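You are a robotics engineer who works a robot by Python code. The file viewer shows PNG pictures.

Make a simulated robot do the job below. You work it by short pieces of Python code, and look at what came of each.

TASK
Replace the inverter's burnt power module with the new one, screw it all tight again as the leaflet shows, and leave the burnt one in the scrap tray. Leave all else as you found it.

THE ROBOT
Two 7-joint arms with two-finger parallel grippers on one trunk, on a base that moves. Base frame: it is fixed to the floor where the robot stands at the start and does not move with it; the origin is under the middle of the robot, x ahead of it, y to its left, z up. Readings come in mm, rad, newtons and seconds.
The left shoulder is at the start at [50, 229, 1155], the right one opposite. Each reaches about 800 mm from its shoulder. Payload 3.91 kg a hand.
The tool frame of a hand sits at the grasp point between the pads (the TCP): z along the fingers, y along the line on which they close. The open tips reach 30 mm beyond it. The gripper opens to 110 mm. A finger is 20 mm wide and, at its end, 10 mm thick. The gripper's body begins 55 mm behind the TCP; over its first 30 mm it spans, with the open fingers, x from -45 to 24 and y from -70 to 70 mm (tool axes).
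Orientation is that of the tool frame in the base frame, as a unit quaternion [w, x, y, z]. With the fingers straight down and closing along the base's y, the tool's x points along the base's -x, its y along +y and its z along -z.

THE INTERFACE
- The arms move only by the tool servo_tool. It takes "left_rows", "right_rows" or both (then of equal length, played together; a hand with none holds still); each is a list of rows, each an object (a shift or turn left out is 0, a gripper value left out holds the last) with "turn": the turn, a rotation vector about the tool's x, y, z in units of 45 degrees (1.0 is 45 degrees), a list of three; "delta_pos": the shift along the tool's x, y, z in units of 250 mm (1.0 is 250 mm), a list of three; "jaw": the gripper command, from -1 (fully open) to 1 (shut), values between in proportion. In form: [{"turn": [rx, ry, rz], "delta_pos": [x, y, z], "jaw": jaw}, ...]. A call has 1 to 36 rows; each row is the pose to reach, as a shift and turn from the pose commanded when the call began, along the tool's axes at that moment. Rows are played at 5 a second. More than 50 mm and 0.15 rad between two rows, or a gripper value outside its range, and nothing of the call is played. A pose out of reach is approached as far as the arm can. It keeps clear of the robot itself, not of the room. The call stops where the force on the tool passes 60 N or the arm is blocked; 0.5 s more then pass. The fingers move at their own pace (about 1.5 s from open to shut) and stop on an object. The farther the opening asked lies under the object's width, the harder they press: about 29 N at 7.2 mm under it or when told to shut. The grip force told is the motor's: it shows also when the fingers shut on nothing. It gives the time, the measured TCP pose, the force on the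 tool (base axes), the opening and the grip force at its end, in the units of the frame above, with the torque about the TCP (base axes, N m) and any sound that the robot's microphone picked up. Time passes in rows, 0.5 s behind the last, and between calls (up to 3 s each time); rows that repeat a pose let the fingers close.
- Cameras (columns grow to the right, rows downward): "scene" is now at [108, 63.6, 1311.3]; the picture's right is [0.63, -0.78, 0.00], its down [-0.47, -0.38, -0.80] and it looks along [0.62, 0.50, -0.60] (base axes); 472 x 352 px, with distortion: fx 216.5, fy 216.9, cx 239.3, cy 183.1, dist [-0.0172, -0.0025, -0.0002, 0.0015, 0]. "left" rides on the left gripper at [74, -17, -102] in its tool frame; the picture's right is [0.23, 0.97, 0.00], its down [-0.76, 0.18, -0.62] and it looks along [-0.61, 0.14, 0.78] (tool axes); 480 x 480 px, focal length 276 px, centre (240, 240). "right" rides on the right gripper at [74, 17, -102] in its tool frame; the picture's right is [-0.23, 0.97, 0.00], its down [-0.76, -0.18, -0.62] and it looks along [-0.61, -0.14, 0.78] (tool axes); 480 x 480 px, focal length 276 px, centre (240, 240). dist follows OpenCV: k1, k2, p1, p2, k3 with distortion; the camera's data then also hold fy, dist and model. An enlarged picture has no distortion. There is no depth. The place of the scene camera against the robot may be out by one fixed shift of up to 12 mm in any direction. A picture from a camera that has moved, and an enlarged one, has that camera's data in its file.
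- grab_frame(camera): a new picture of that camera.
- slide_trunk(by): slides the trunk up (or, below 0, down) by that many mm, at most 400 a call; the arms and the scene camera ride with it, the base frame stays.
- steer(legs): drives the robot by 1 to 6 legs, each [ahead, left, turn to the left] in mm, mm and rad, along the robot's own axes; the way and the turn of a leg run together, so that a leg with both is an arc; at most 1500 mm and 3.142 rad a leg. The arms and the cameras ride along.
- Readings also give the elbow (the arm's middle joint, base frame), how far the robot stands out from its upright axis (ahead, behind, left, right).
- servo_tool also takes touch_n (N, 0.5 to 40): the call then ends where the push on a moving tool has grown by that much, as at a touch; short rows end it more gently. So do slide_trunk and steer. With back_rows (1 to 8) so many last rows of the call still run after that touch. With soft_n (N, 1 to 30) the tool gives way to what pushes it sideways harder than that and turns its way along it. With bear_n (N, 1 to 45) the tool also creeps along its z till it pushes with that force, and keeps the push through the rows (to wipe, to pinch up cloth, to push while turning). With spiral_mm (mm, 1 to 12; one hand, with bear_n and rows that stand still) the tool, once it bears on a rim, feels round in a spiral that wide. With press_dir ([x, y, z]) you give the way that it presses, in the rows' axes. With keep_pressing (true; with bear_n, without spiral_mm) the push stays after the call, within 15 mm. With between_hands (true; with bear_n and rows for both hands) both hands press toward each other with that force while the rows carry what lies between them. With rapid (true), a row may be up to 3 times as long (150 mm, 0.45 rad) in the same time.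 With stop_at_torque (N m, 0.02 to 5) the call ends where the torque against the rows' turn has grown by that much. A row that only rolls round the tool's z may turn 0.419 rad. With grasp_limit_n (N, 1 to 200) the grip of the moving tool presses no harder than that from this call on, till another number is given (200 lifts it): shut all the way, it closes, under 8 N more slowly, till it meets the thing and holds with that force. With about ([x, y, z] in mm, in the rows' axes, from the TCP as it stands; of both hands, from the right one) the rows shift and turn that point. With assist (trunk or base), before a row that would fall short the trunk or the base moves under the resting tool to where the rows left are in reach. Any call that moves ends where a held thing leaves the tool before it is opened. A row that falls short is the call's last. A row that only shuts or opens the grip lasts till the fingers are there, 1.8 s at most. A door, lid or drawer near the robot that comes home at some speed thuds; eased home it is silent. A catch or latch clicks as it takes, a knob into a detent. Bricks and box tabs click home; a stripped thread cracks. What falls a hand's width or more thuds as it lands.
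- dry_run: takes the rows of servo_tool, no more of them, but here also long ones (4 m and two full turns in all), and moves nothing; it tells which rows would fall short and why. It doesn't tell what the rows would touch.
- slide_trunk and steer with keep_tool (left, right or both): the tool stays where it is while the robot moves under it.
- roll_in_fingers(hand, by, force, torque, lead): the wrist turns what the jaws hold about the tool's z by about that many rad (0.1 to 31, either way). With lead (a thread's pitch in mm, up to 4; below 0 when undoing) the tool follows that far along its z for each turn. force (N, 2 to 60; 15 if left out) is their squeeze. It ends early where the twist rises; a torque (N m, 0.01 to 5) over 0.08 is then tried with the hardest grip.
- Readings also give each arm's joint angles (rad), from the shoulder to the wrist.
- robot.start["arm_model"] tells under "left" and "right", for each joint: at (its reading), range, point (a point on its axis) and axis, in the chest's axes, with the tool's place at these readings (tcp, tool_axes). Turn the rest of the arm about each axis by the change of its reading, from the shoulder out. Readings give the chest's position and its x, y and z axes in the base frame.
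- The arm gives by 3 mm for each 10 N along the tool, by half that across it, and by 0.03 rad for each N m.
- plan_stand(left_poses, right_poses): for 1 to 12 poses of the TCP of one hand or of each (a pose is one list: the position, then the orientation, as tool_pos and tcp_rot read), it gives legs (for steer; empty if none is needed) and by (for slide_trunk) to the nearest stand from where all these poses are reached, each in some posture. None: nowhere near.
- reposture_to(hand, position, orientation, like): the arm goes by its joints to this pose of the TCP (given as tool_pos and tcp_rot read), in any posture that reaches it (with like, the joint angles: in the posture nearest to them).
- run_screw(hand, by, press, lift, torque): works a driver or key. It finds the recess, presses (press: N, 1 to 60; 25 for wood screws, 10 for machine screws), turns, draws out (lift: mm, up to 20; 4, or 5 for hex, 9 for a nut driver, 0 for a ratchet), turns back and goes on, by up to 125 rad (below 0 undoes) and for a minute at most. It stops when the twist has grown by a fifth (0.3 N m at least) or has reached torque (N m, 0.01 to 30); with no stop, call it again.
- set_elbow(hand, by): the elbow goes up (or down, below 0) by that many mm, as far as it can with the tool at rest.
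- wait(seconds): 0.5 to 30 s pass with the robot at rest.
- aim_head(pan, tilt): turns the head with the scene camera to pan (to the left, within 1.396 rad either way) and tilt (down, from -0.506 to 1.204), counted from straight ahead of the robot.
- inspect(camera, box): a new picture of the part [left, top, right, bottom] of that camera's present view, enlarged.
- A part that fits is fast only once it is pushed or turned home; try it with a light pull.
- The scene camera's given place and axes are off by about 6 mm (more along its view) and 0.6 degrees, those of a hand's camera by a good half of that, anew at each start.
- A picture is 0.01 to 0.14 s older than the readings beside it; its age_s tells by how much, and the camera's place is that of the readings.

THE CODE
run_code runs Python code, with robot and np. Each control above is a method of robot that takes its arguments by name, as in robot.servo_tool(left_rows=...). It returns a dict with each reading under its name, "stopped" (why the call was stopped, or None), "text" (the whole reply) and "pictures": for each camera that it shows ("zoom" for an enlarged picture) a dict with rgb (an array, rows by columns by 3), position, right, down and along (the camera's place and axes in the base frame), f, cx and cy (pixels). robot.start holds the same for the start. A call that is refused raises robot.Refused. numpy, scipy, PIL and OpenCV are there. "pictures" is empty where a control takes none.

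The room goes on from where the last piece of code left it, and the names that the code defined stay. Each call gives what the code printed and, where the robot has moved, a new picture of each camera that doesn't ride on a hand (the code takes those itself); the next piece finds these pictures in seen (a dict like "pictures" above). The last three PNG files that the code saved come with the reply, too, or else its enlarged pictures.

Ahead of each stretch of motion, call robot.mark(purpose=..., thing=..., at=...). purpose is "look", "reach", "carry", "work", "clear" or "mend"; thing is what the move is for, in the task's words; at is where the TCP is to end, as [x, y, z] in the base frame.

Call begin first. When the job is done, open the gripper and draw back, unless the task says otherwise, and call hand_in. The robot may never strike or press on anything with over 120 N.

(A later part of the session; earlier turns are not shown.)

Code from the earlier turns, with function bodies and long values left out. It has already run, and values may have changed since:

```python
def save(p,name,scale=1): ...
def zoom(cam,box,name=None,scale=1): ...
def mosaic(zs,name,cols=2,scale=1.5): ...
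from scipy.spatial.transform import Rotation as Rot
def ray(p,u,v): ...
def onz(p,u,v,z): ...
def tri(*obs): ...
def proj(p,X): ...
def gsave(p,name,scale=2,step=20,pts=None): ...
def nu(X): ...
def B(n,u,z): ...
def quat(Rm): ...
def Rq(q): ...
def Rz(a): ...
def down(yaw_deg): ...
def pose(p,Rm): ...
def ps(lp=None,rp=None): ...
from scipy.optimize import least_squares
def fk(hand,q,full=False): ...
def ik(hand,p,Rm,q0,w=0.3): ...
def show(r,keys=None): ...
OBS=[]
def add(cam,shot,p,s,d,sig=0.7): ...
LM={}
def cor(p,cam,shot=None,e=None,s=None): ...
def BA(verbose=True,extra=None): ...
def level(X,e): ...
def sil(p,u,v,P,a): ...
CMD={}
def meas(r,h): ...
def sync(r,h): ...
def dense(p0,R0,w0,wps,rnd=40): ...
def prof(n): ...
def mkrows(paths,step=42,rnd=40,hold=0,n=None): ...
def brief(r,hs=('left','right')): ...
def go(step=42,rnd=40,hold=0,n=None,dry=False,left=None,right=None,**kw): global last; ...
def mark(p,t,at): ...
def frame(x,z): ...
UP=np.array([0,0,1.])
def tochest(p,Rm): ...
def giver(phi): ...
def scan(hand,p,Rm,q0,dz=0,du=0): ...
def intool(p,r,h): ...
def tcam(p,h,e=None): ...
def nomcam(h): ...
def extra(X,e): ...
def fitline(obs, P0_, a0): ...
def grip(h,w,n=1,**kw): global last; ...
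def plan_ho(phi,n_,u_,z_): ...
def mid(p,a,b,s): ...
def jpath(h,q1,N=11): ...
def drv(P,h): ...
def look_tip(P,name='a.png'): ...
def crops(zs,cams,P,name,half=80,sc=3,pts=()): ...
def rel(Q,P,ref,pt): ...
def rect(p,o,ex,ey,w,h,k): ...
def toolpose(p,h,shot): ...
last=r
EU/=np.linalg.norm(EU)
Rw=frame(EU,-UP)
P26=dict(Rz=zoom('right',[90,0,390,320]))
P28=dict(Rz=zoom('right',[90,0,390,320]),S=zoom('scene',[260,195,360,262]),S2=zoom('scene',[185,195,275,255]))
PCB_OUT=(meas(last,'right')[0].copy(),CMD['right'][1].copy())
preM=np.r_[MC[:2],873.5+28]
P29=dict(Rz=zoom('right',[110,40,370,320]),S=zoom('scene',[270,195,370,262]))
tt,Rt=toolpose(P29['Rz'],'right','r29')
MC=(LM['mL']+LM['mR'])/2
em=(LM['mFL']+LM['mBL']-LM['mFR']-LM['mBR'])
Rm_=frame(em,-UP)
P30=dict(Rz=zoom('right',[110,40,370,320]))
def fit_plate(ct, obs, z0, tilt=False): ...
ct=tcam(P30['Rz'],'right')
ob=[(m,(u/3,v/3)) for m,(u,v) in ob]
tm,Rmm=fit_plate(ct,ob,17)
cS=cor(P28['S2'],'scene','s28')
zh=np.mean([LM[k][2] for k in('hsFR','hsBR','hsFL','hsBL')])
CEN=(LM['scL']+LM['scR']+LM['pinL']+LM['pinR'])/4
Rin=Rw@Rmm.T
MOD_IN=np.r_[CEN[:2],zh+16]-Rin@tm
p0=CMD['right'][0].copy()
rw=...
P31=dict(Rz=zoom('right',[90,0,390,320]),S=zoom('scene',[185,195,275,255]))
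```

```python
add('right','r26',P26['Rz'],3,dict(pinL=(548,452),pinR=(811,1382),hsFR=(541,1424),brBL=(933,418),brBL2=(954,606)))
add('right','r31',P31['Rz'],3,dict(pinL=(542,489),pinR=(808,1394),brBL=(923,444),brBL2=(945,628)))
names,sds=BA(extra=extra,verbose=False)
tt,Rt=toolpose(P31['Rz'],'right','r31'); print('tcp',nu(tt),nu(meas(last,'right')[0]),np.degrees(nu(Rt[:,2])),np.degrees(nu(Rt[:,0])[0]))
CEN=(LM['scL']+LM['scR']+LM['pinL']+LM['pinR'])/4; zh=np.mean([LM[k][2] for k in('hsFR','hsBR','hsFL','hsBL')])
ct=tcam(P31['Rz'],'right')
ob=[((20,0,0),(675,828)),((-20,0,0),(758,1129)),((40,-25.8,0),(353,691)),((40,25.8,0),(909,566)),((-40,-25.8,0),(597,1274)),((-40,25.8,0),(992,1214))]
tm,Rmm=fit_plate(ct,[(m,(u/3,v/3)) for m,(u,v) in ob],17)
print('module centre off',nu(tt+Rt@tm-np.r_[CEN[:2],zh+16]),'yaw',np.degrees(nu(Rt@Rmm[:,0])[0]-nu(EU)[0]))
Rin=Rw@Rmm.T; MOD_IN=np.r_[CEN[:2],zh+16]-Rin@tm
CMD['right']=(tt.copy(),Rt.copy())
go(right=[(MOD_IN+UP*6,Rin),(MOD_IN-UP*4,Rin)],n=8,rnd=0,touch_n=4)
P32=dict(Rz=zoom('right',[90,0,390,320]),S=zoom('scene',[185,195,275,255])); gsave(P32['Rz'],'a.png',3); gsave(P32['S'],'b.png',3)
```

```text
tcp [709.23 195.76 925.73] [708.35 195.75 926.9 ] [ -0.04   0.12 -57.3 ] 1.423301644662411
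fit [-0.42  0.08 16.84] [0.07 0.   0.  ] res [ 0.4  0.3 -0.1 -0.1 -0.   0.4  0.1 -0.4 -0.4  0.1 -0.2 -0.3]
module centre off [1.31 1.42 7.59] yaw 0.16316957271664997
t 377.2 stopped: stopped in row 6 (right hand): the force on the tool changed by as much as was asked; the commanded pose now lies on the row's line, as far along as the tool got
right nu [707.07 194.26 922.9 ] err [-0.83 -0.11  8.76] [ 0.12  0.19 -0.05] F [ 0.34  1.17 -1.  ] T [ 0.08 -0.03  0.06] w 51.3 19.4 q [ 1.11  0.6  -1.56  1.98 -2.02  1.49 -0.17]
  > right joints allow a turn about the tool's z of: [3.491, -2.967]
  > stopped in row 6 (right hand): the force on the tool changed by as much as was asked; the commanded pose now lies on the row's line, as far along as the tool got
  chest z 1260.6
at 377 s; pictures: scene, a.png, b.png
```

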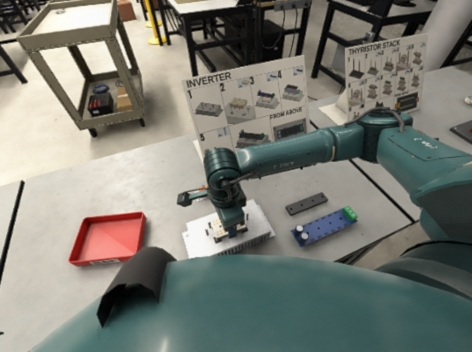

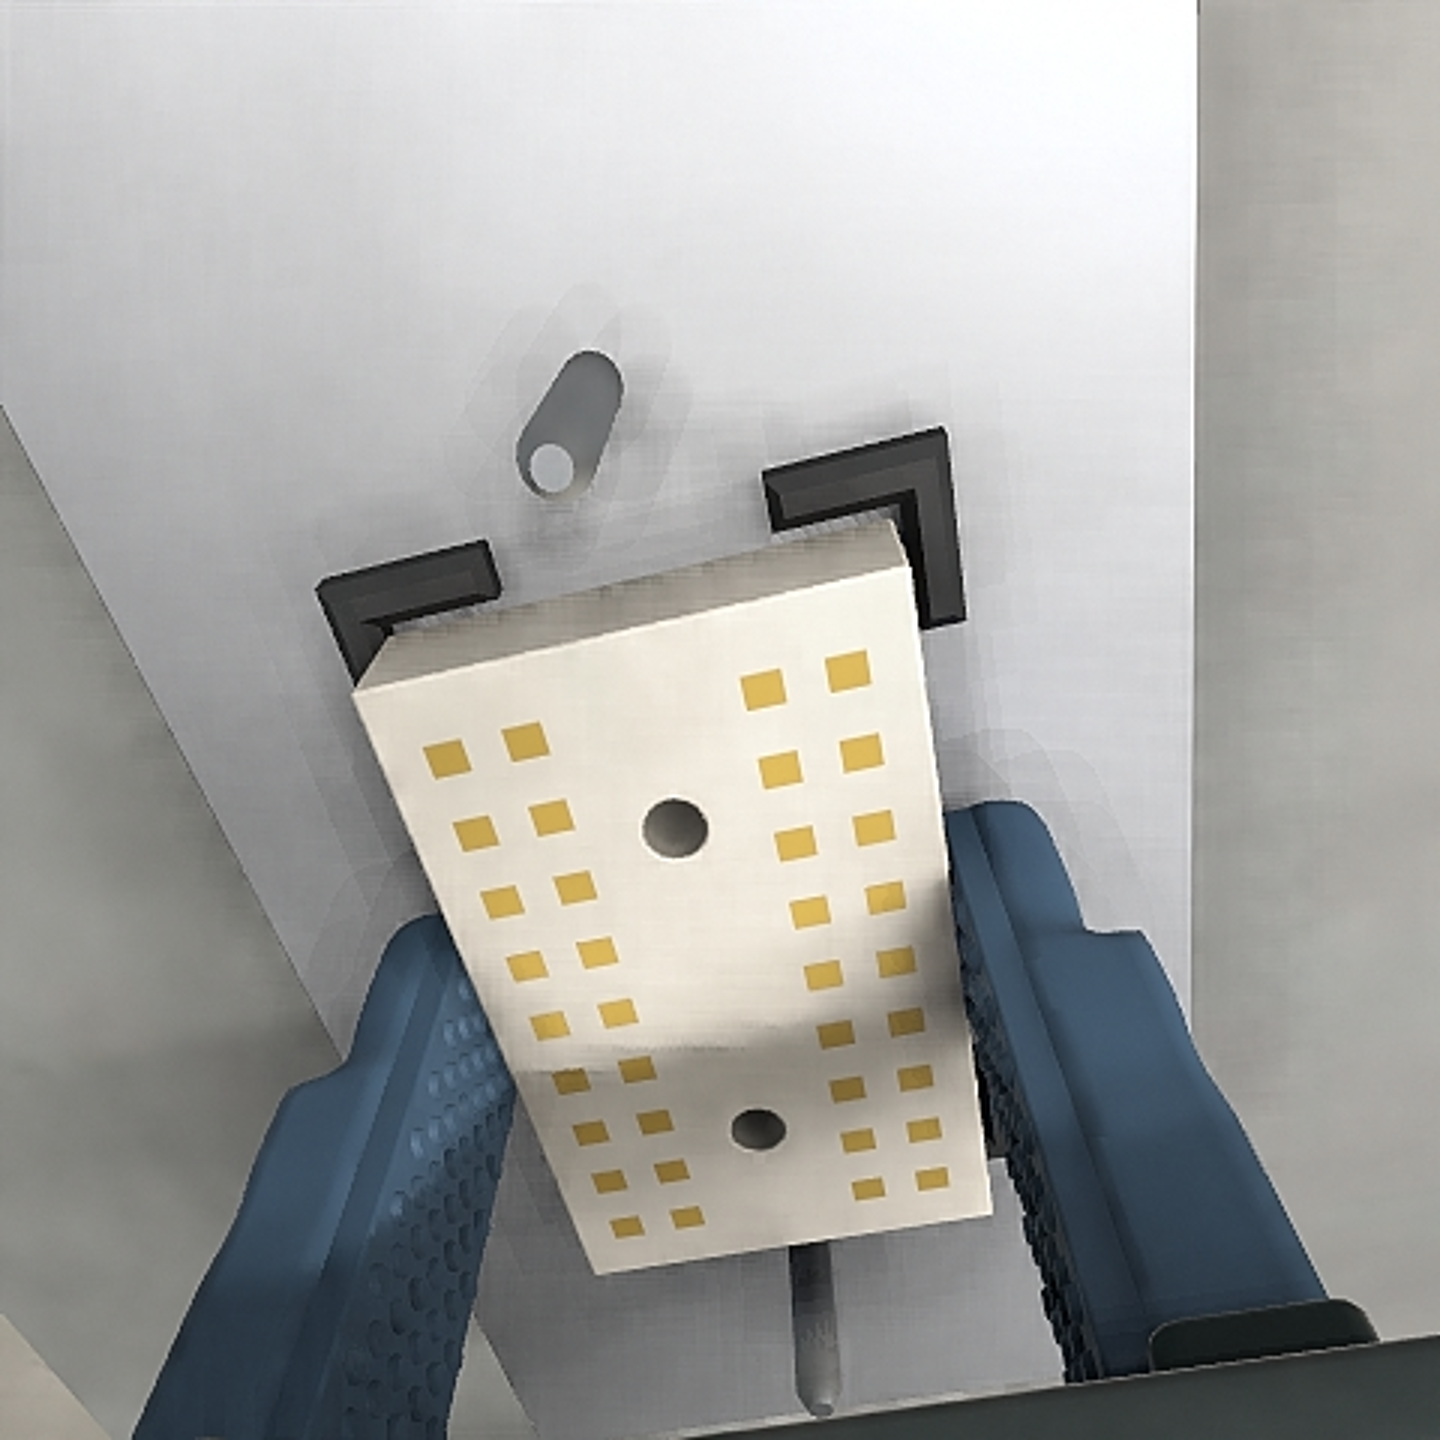

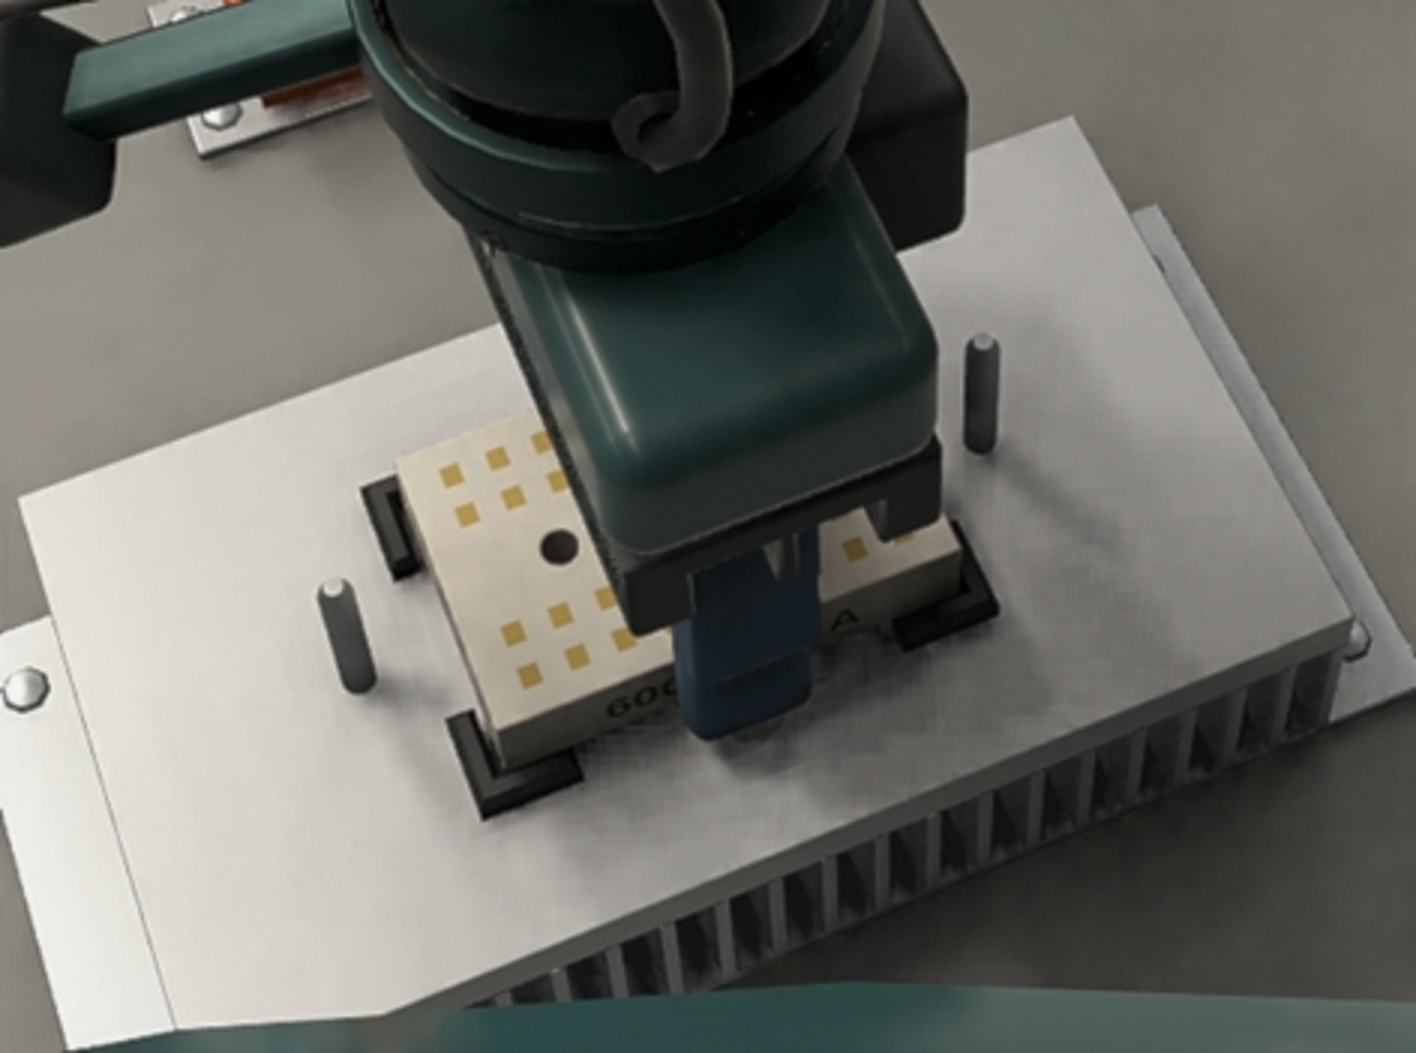

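```python
add('right','r32',P32['Rz'],3,dict(pinL=(551,468),pinR=(821,1410),brBL=(944,427),brBL2=(966,620)))
names,sds=BA(extra=extra,verbose=False)
tt,Rt=toolpose(P32['Rz'],'right','r32'); print('tcp',nu(tt),nu(meas(last,'right')[0]),np.degrees(nu(Rt[:,2])),np.degrees(nu(Rt[:,0])[0]))
CEN=(LM['scL']+LM['scR']+LM['pinL']+LM['pinR'])/4
print('module centre off',nu(tt+Rt@tm-np.r_[CEN[:2],zh+16]),'yaw',np.degrees(nu(Rt@Rmm[:,0])[0]-nu(EU)[0]))
c=cor(P32['Rz'],'right','r32')
def inv(P): return np.array([(P-CEN)@np.cross(EU,UP),(P-CEN)@EU,P[2]-zh])
for nm,(u,v),z in (('inner BL top',(916,490),4),('inner FL top',(360,620),4),('outer BL',(944,427),0),('outer FL',(325,581),0),('mod bot BL',(891,520),4),('mod bot FL',(393,635),4)): print(nm,inv(onz(c,u/3,v/3,zh+z)))
print(inv(LM['brBL']),inv(LM['brBL2']),inv(LM['brBR']))
z=zoom('right',[150,85,300,170]); gsave(z,'a.png',3)
```

```text
tcp [707.42 193.75 921.3 ] [707.07 194.26 922.9 ] [ -0.     0.22 -57.29] 1.4833284193884408
module centre off [-0.54 -0.52  3.16] yaw 0.2231948911623019
inner BL top [28.08 41.37  4.  ]
inner FL top [-28.36  41.79   4.  ]
outer BL [31.75 45.31  0.  ]
outer FL [-31.72  45.28   0.  ]
mod bot BL [25.39 39.24  4.  ]
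mod bot FL [-25.68  39.63   4.  ]
[31.67 45.38  0.3 ] [31.5  27.94  3.31] [ 31.47 -45.97   3.51]
at 377 s; pictures: a.png
```

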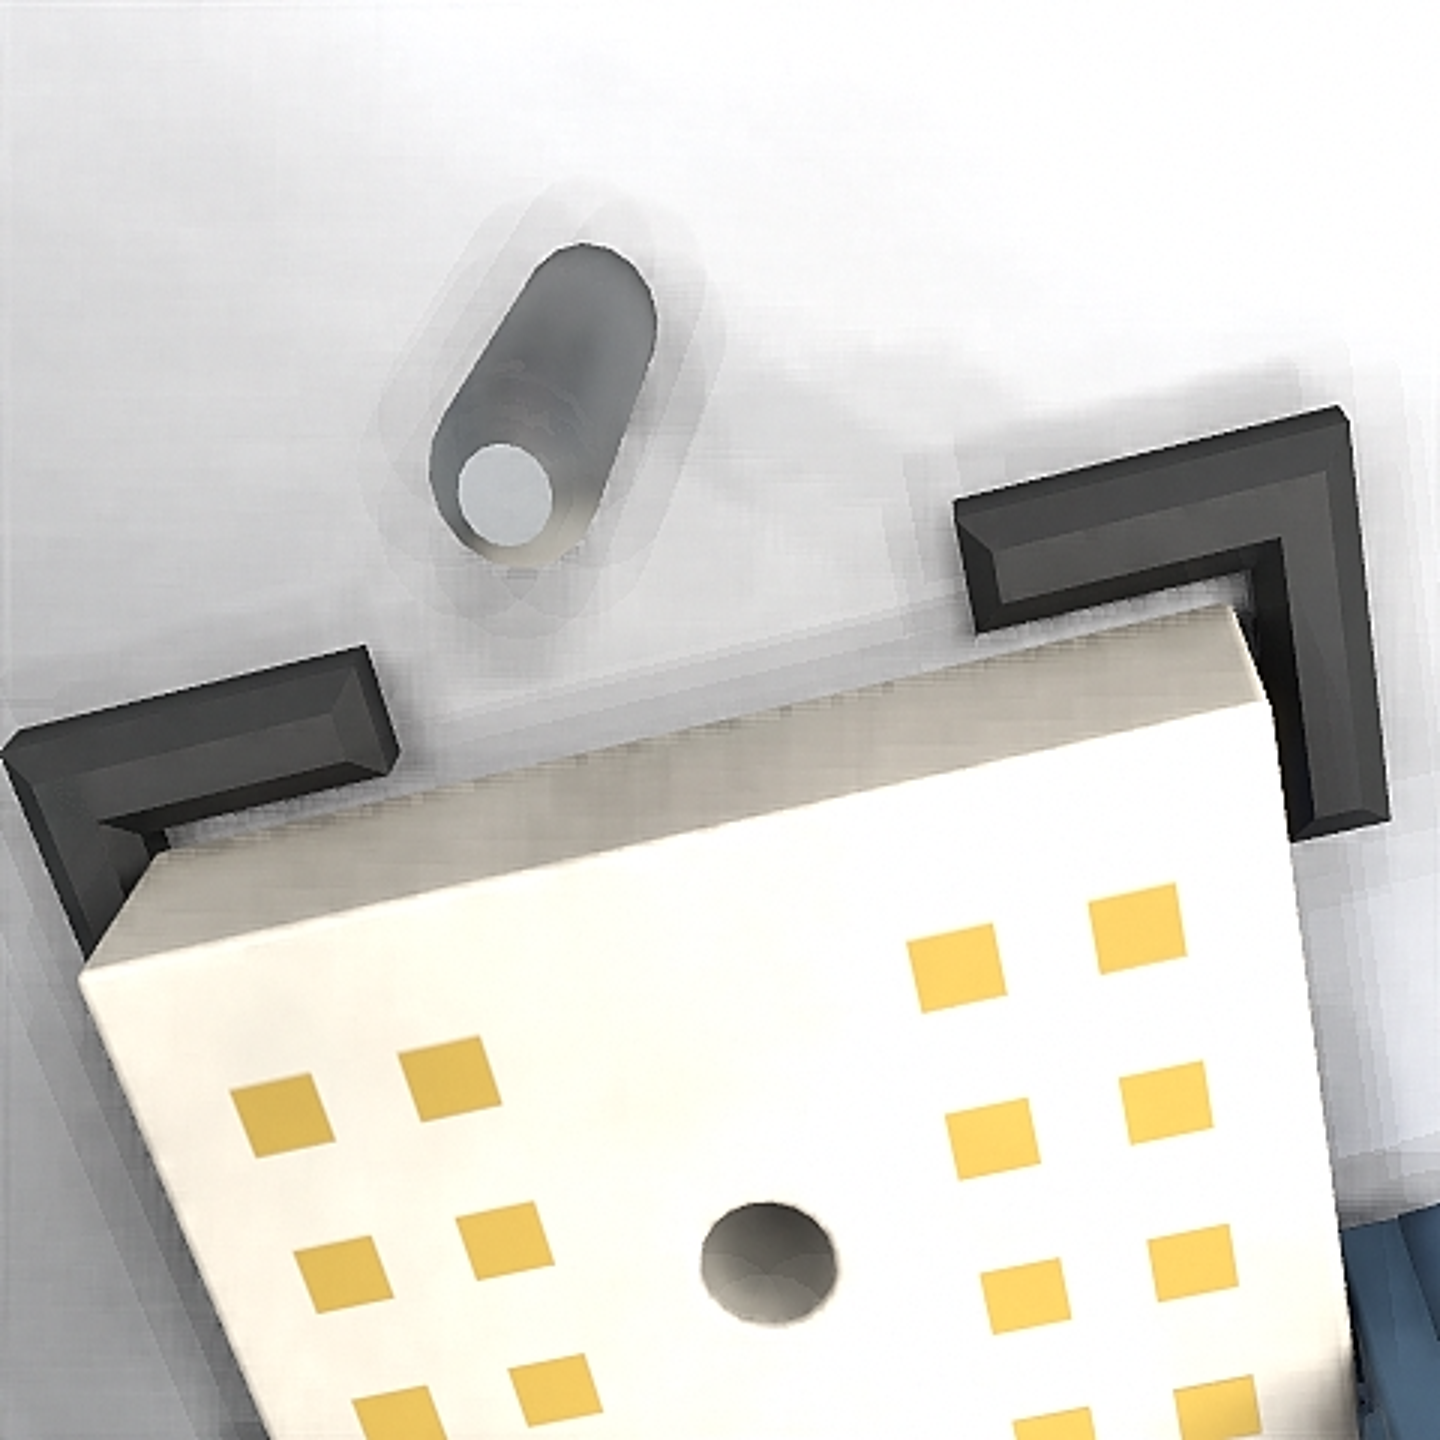

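```python
CMD['right']=(tt.copy(),Rt.copy())
MOD_IN=np.r_[CEN[:2],zh+16]-Rin@tm
mark('work','new power module (press home)',MOD_IN)
go(right=[(MOD_IN+UP*3.0,Rin),(MOD_IN-UP*5,Rin)],n=7,rnd=0,touch_n=8)
P33=dict(Rz=zoom('right',[90,0,390,320]),S=zoom('scene',[185,195,275,255])); gsave(P33['Rz'],'a.png',3); gsave(P33['S'],'b.png',3)
```

```text
t 379.0 stopped: stopped in row 7 (right hand): the force on the tool changed by as much as was asked; the commanded pose now lies on the row's line, as far along as the tool got
right nu [707.73 195.16 918.7 ] err [-0.23  0.83  5.56] [-0.25  0.03  0.43] F [-0.31 -0.41 -0.2 ] T [-0.01  0.   -0.03] w 51.3 19.7 q [ 1.11  0.59 -1.57  1.97 -2.02  1.49 -0.18]
  > right joints allow a turn about the tool's z of: [3.491, -2.967]
  > stopped in row 7 (right hand): the force on the tool changed by as much as was asked; the commanded pose now lies on the row's line, as far along as the tool got
  chest z 1260.6
at 379 s; pictures: scene, a.png, b.png
```

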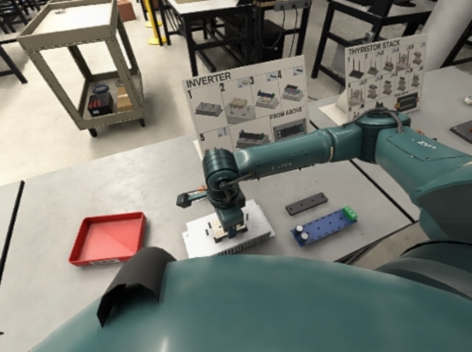

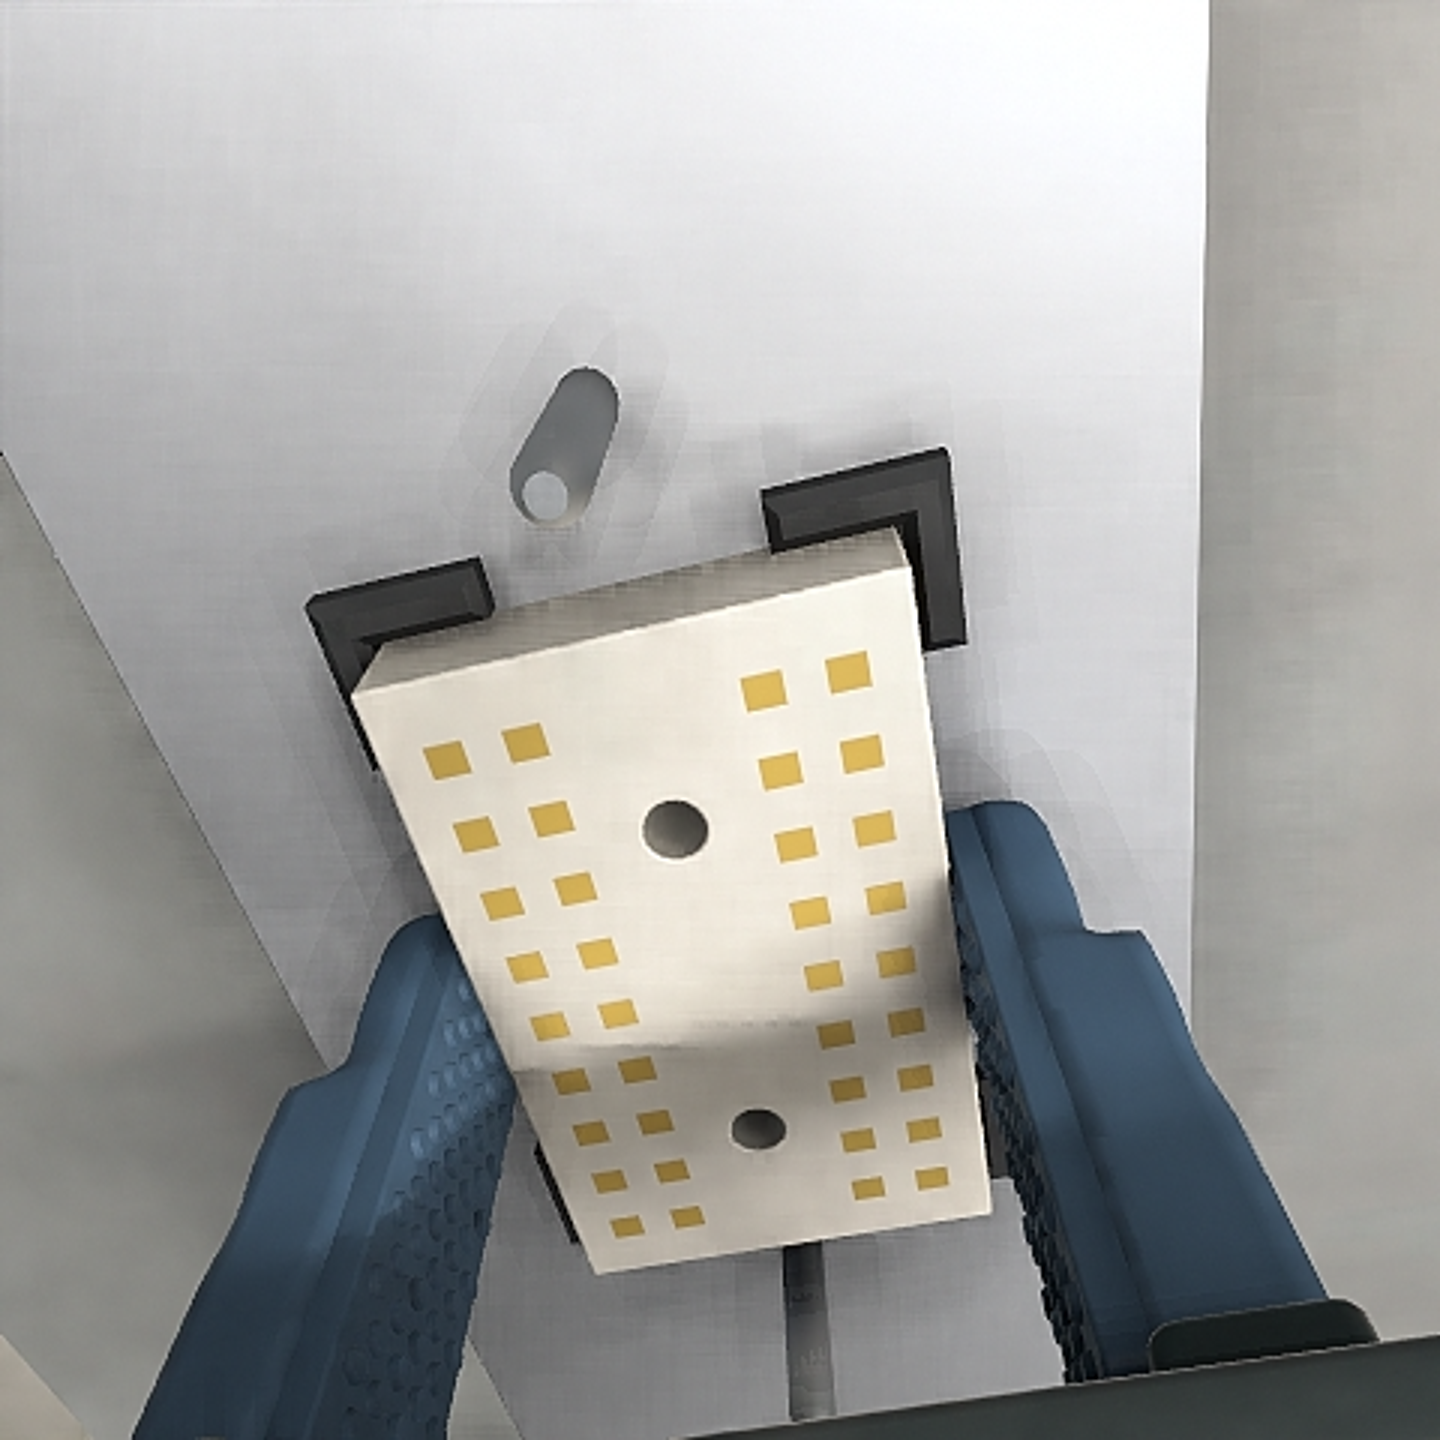

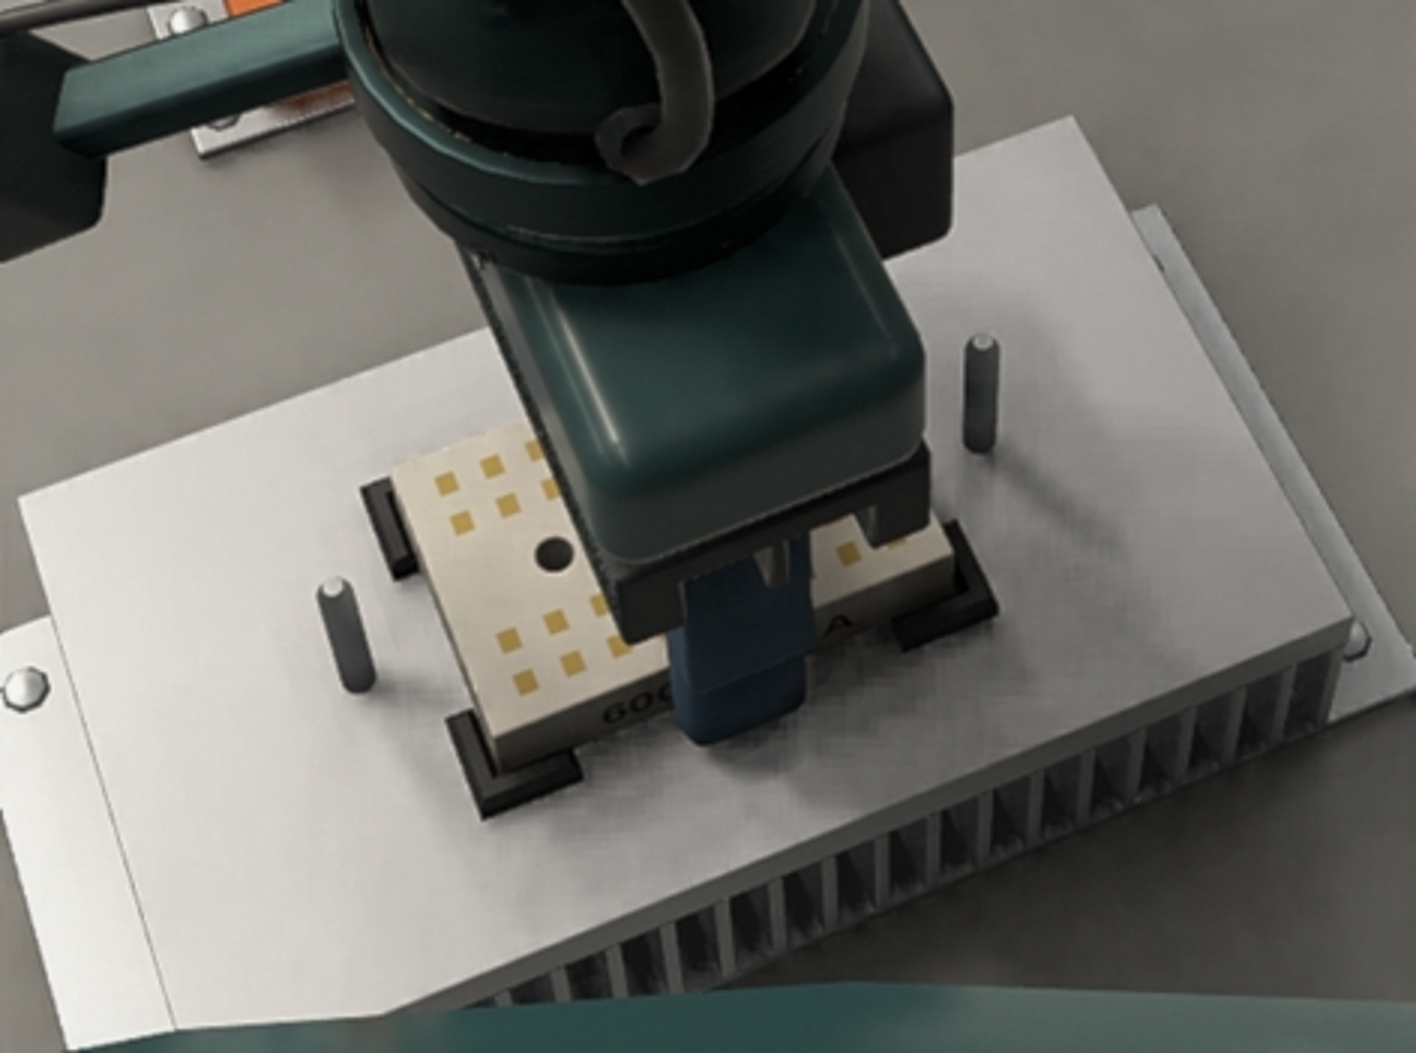

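```python
mark('clear','new power module',CMD['right'][0]+UP*40)
grip('right',64)
CMD['right']=(CMD['right'][0]-UP*0.7,Rw); p0=CMD['right'][0]
cS=cor(P29['S'],'scene')
hb=[onz(cS,u/2,v/2,858.9) for u,v in((349,395),(454,349),(565,301),(661,259))]; print([nu(h) for h in hb],nu(PCB_OUT[0]))
PC=(hb[1]+hb[2])/2
gp=np.r_[(PC+EU*55)[:2],858.9-1.6-7+28.5]
mark('reach','circuit board',gp)
go(right=[(p0+UP*50,Rw,66),(np.r_[gp[:2],965]+B(15,30,0),Rw,68),(gp+UP*22,Rw,68)],step=38,rnd=25)
P34=dict(Rz=zoom('right',[70,20,400,330]),S=zoom('scene',[185,195,275,255])); gsave(P34['Rz'],'a.png',3); gsave(P34['S'],'b.png',3)
```

```text
t 379.6 stopped: None
right nu [707.51 195.38 918.7 ] err [-0.23  0.22  0.  ] [-0.03 -0.26 -0.06] F [-0.49 -0.54 -0.3 ] T [ 0.   -0.02  0.  ] w 64.4 0.1 q [ 1.11  0.59 -1.57  1.97 -2.03  1.5  -0.18]
  > right joints allow a turn about the tool's z of: [3.491, -2.967]
  chest z 1260.7
[array([614.27,  -0.38, 858.9 ]), array([613.58, -37.18, 858.9 ]), array([612.66, -77.16, 858.9 ]), array([ 611.98, -112.87,  858.9 ])] [611.29 -57.49 881.8 ]
t 382.0 stopped: None
right nu [617.    -2.23 900.6 ] err [ 2.6  -0.05 -0.2 ] [-0.5  -0.36  0.44] F [-0.41  0.53  0.  ] T [ 0.03 -0.01  0.02] w 67.5 0.0 q [ 0.94  1.34 -1.59  2.3  -2.13  1.22 -0.51]
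  > right joints allow a turn about the tool's z of: [3.491, -2.443]
  chest z 1260.7
at 382 s; pictures: scene, a.png, b.png
```

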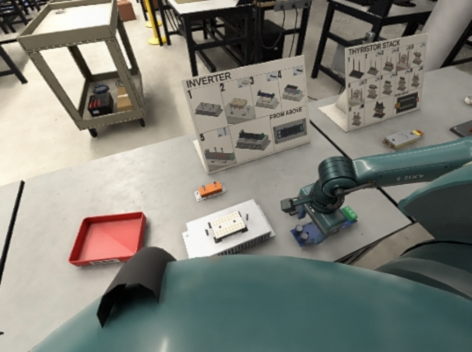

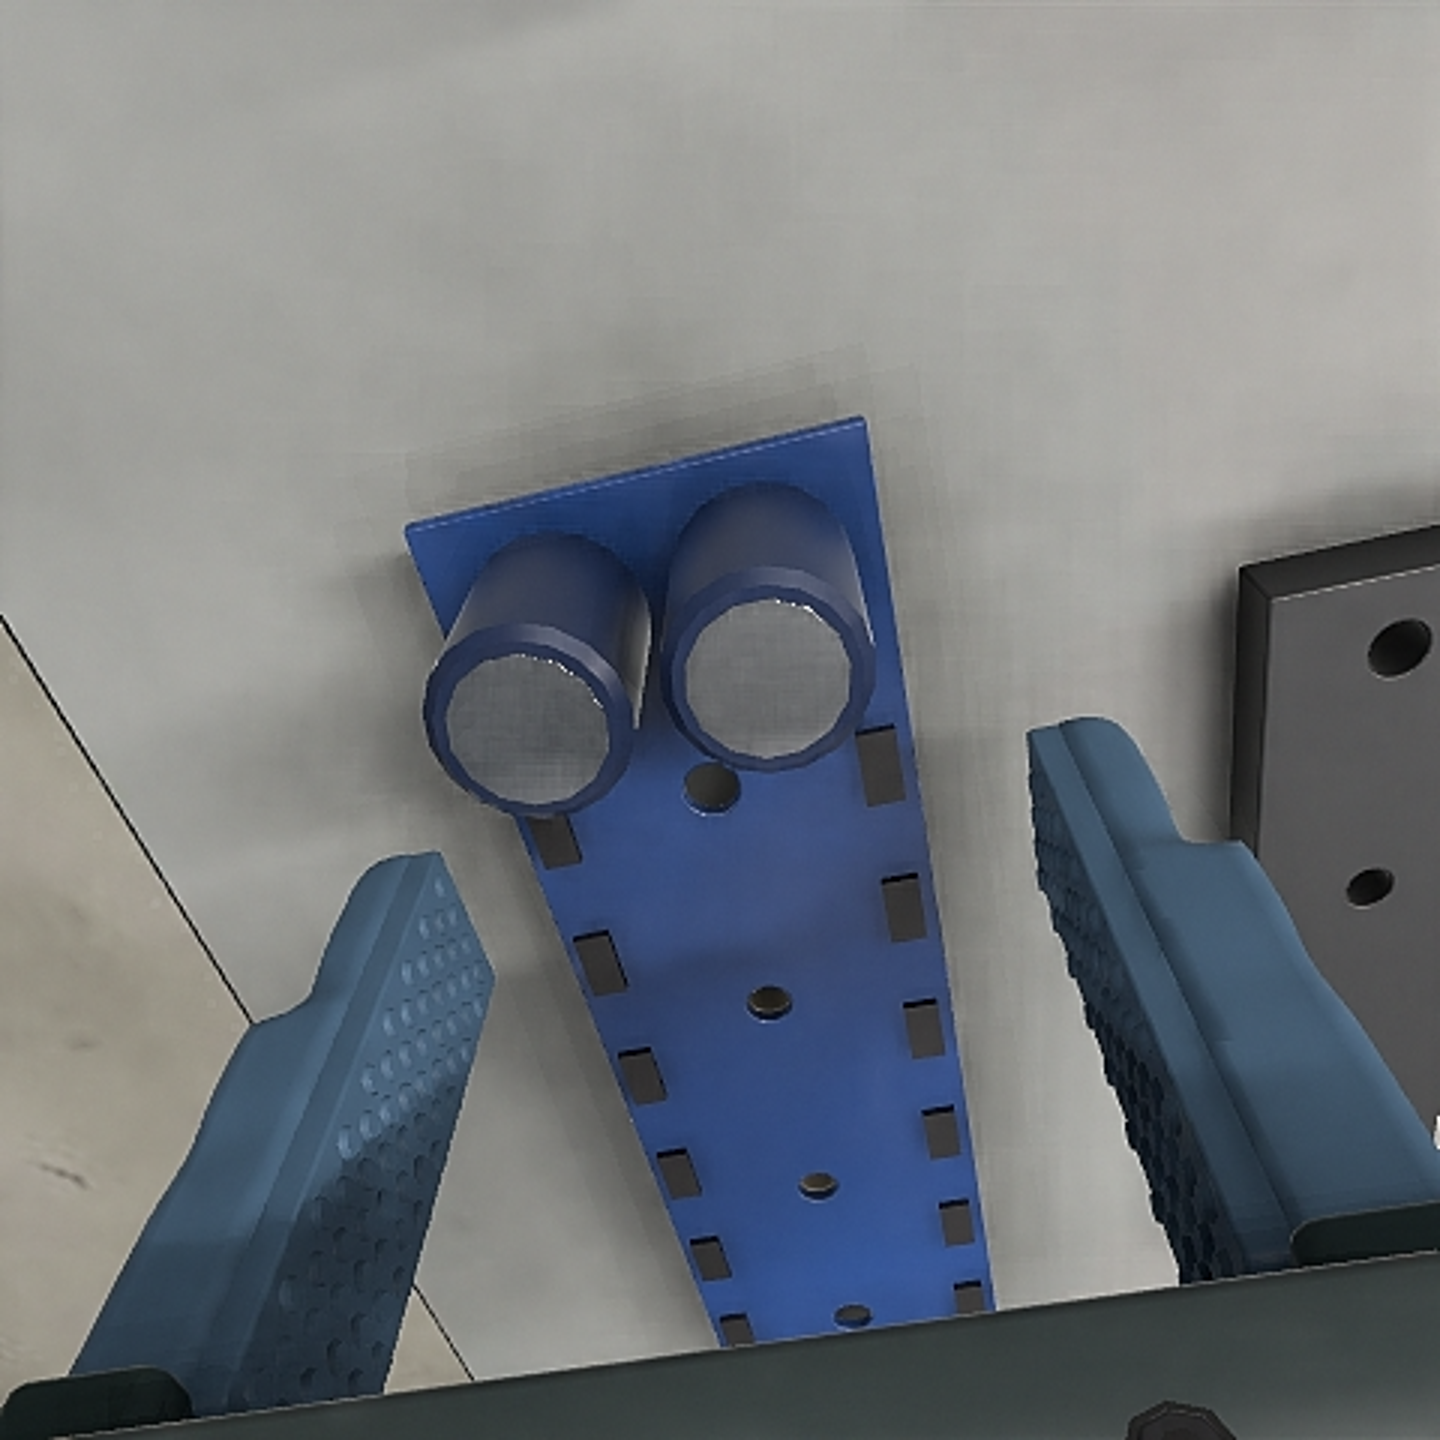

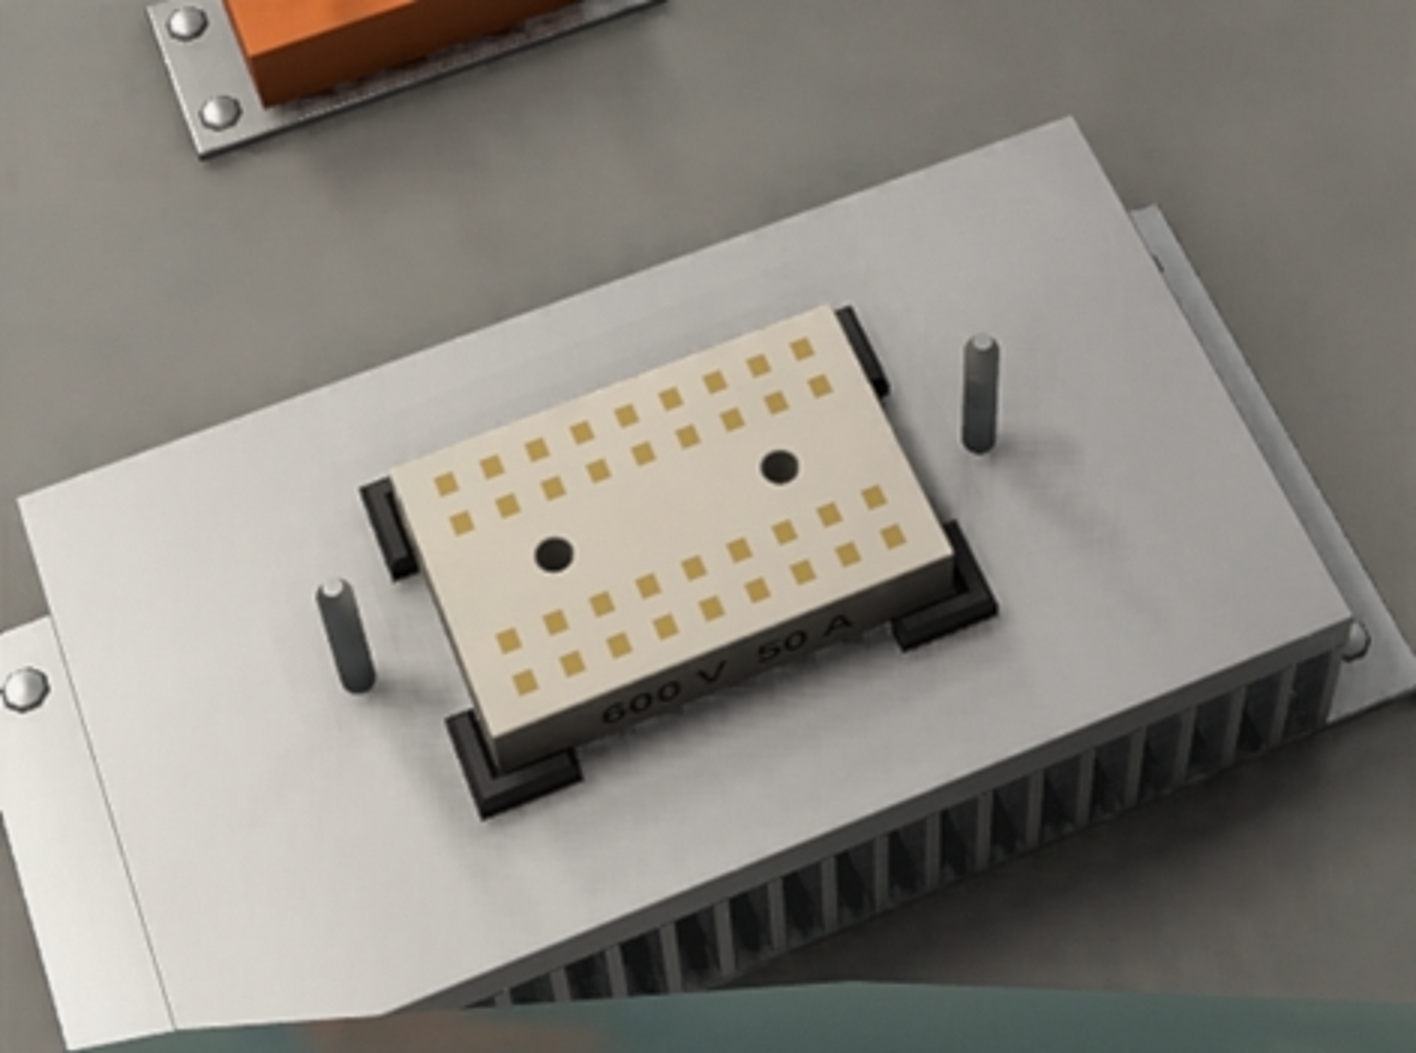

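```python
ct=tcam(P34['Rz'],'right')
ob=[((56.3,0,0),(712,788)),((20.05,0,0),(769,1002)),((-20.05,0,0),(818,1186)),((-56.3,0,0),(852,1314)),((95.2,-25.9,0),(405,531)),((95.2,25.9,0),(864,422))]
tb,Rb=fit_plate(ct,[(m,(u/3,v/3)) for m,(u,v) in ob],42,True)
tb,Rb=fit_plate(ct,[(m,(u/3,v/3)) for m,(u,v) in ob],42)
p0,R0=CMD['right']
tg=p0+R0@(tb+Rb@np.array([55,0,0])+np.array([0,0,-(28.5-8.6)])); print(nu(tg))
go(right=[(tg,R0@Rb,60)],n=5)
grip('right',0,n=1,grasp_limit_n=26)
P35=dict(Rz=zoom('right',[70,20,400,330]))
mark('carry','circuit board',np.r_[(CEN+EU*55)[:2],923.3])
go(right=[(CMD['right'][0]+UP*30,None)],step=9)
P36=dict(Rz=zoom('right',[70,20,400,330]),S=zoom('scene',[270,180,370,262])); gsave(P35['Rz'],'a.png',2); gsave(P36['Rz'],'b.png',3); gsave(P36['S'],'c.png',2)
```

```text
fit [-53.83  -3.71  44.13] [0.28 0.2  0.68] res [-0.1  0.1 -0.   0.2 -0.1 -0.5  0.2  0.3  0.1 -0.   0.  -0.1]
fit [-54.15  -3.78  44.46] [0.2 0.  0. ] res [-0.2 -0.3 -0.1 -0.  -0.1 -0.1  0.3  1.1  1.  -0.3 -0.8  0. ]
[610.84  -1.25 876.24]
t 383.7 stopped: None
right nu [612.37  -3.98 877.2 ] err [ 1.53 -2.73  0.96] [-0.5  -0.36  0.64] F [-0.45  0.22  0.2 ] T [-0.03  0.01  0.  ] w 60.1 0.0 q [ 0.89  1.32 -1.62  2.25 -2.19  1.17 -0.5 ]
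  > right joints allow a turn about the tool's z of: [3.491, -2.618]
  chest z 1260.7
t 384.2 stopped: None
right nu [612.32  -3.85 877.3 ] err [ 1.48 -2.6   1.06] [-0.5  -0.36  0.64] F [ 0.37 -0.85  0.8 ] T [ 0.02  0.01 -0.03] w 51.5 26.4 q [ 0.89  1.32 -1.62  2.25 -2.19  1.17 -0.5 ]
  > right joints allow a turn about the tool's z of: [3.491, -2.618]
  chest z 1260.7
t 385.3 stopped: None
right nu [612.75  -2.28 907.3 ] err [ 1.91 -1.03  1.06] [-0.44 -0.26  0.64] F [ 0.01 -0.67 -1.  ] T [ 0.05 -0.01 -0.02] w 51.5 25.6 q [ 0.94  1.36 -1.58  2.32 -2.13  1.23 -0.51]
  > right joints allow a turn about the tool's z of: [3.491, -2.443]
  chest z 1260.7
at 385 s; pictures: scene, a.png, b.png, c.png
```

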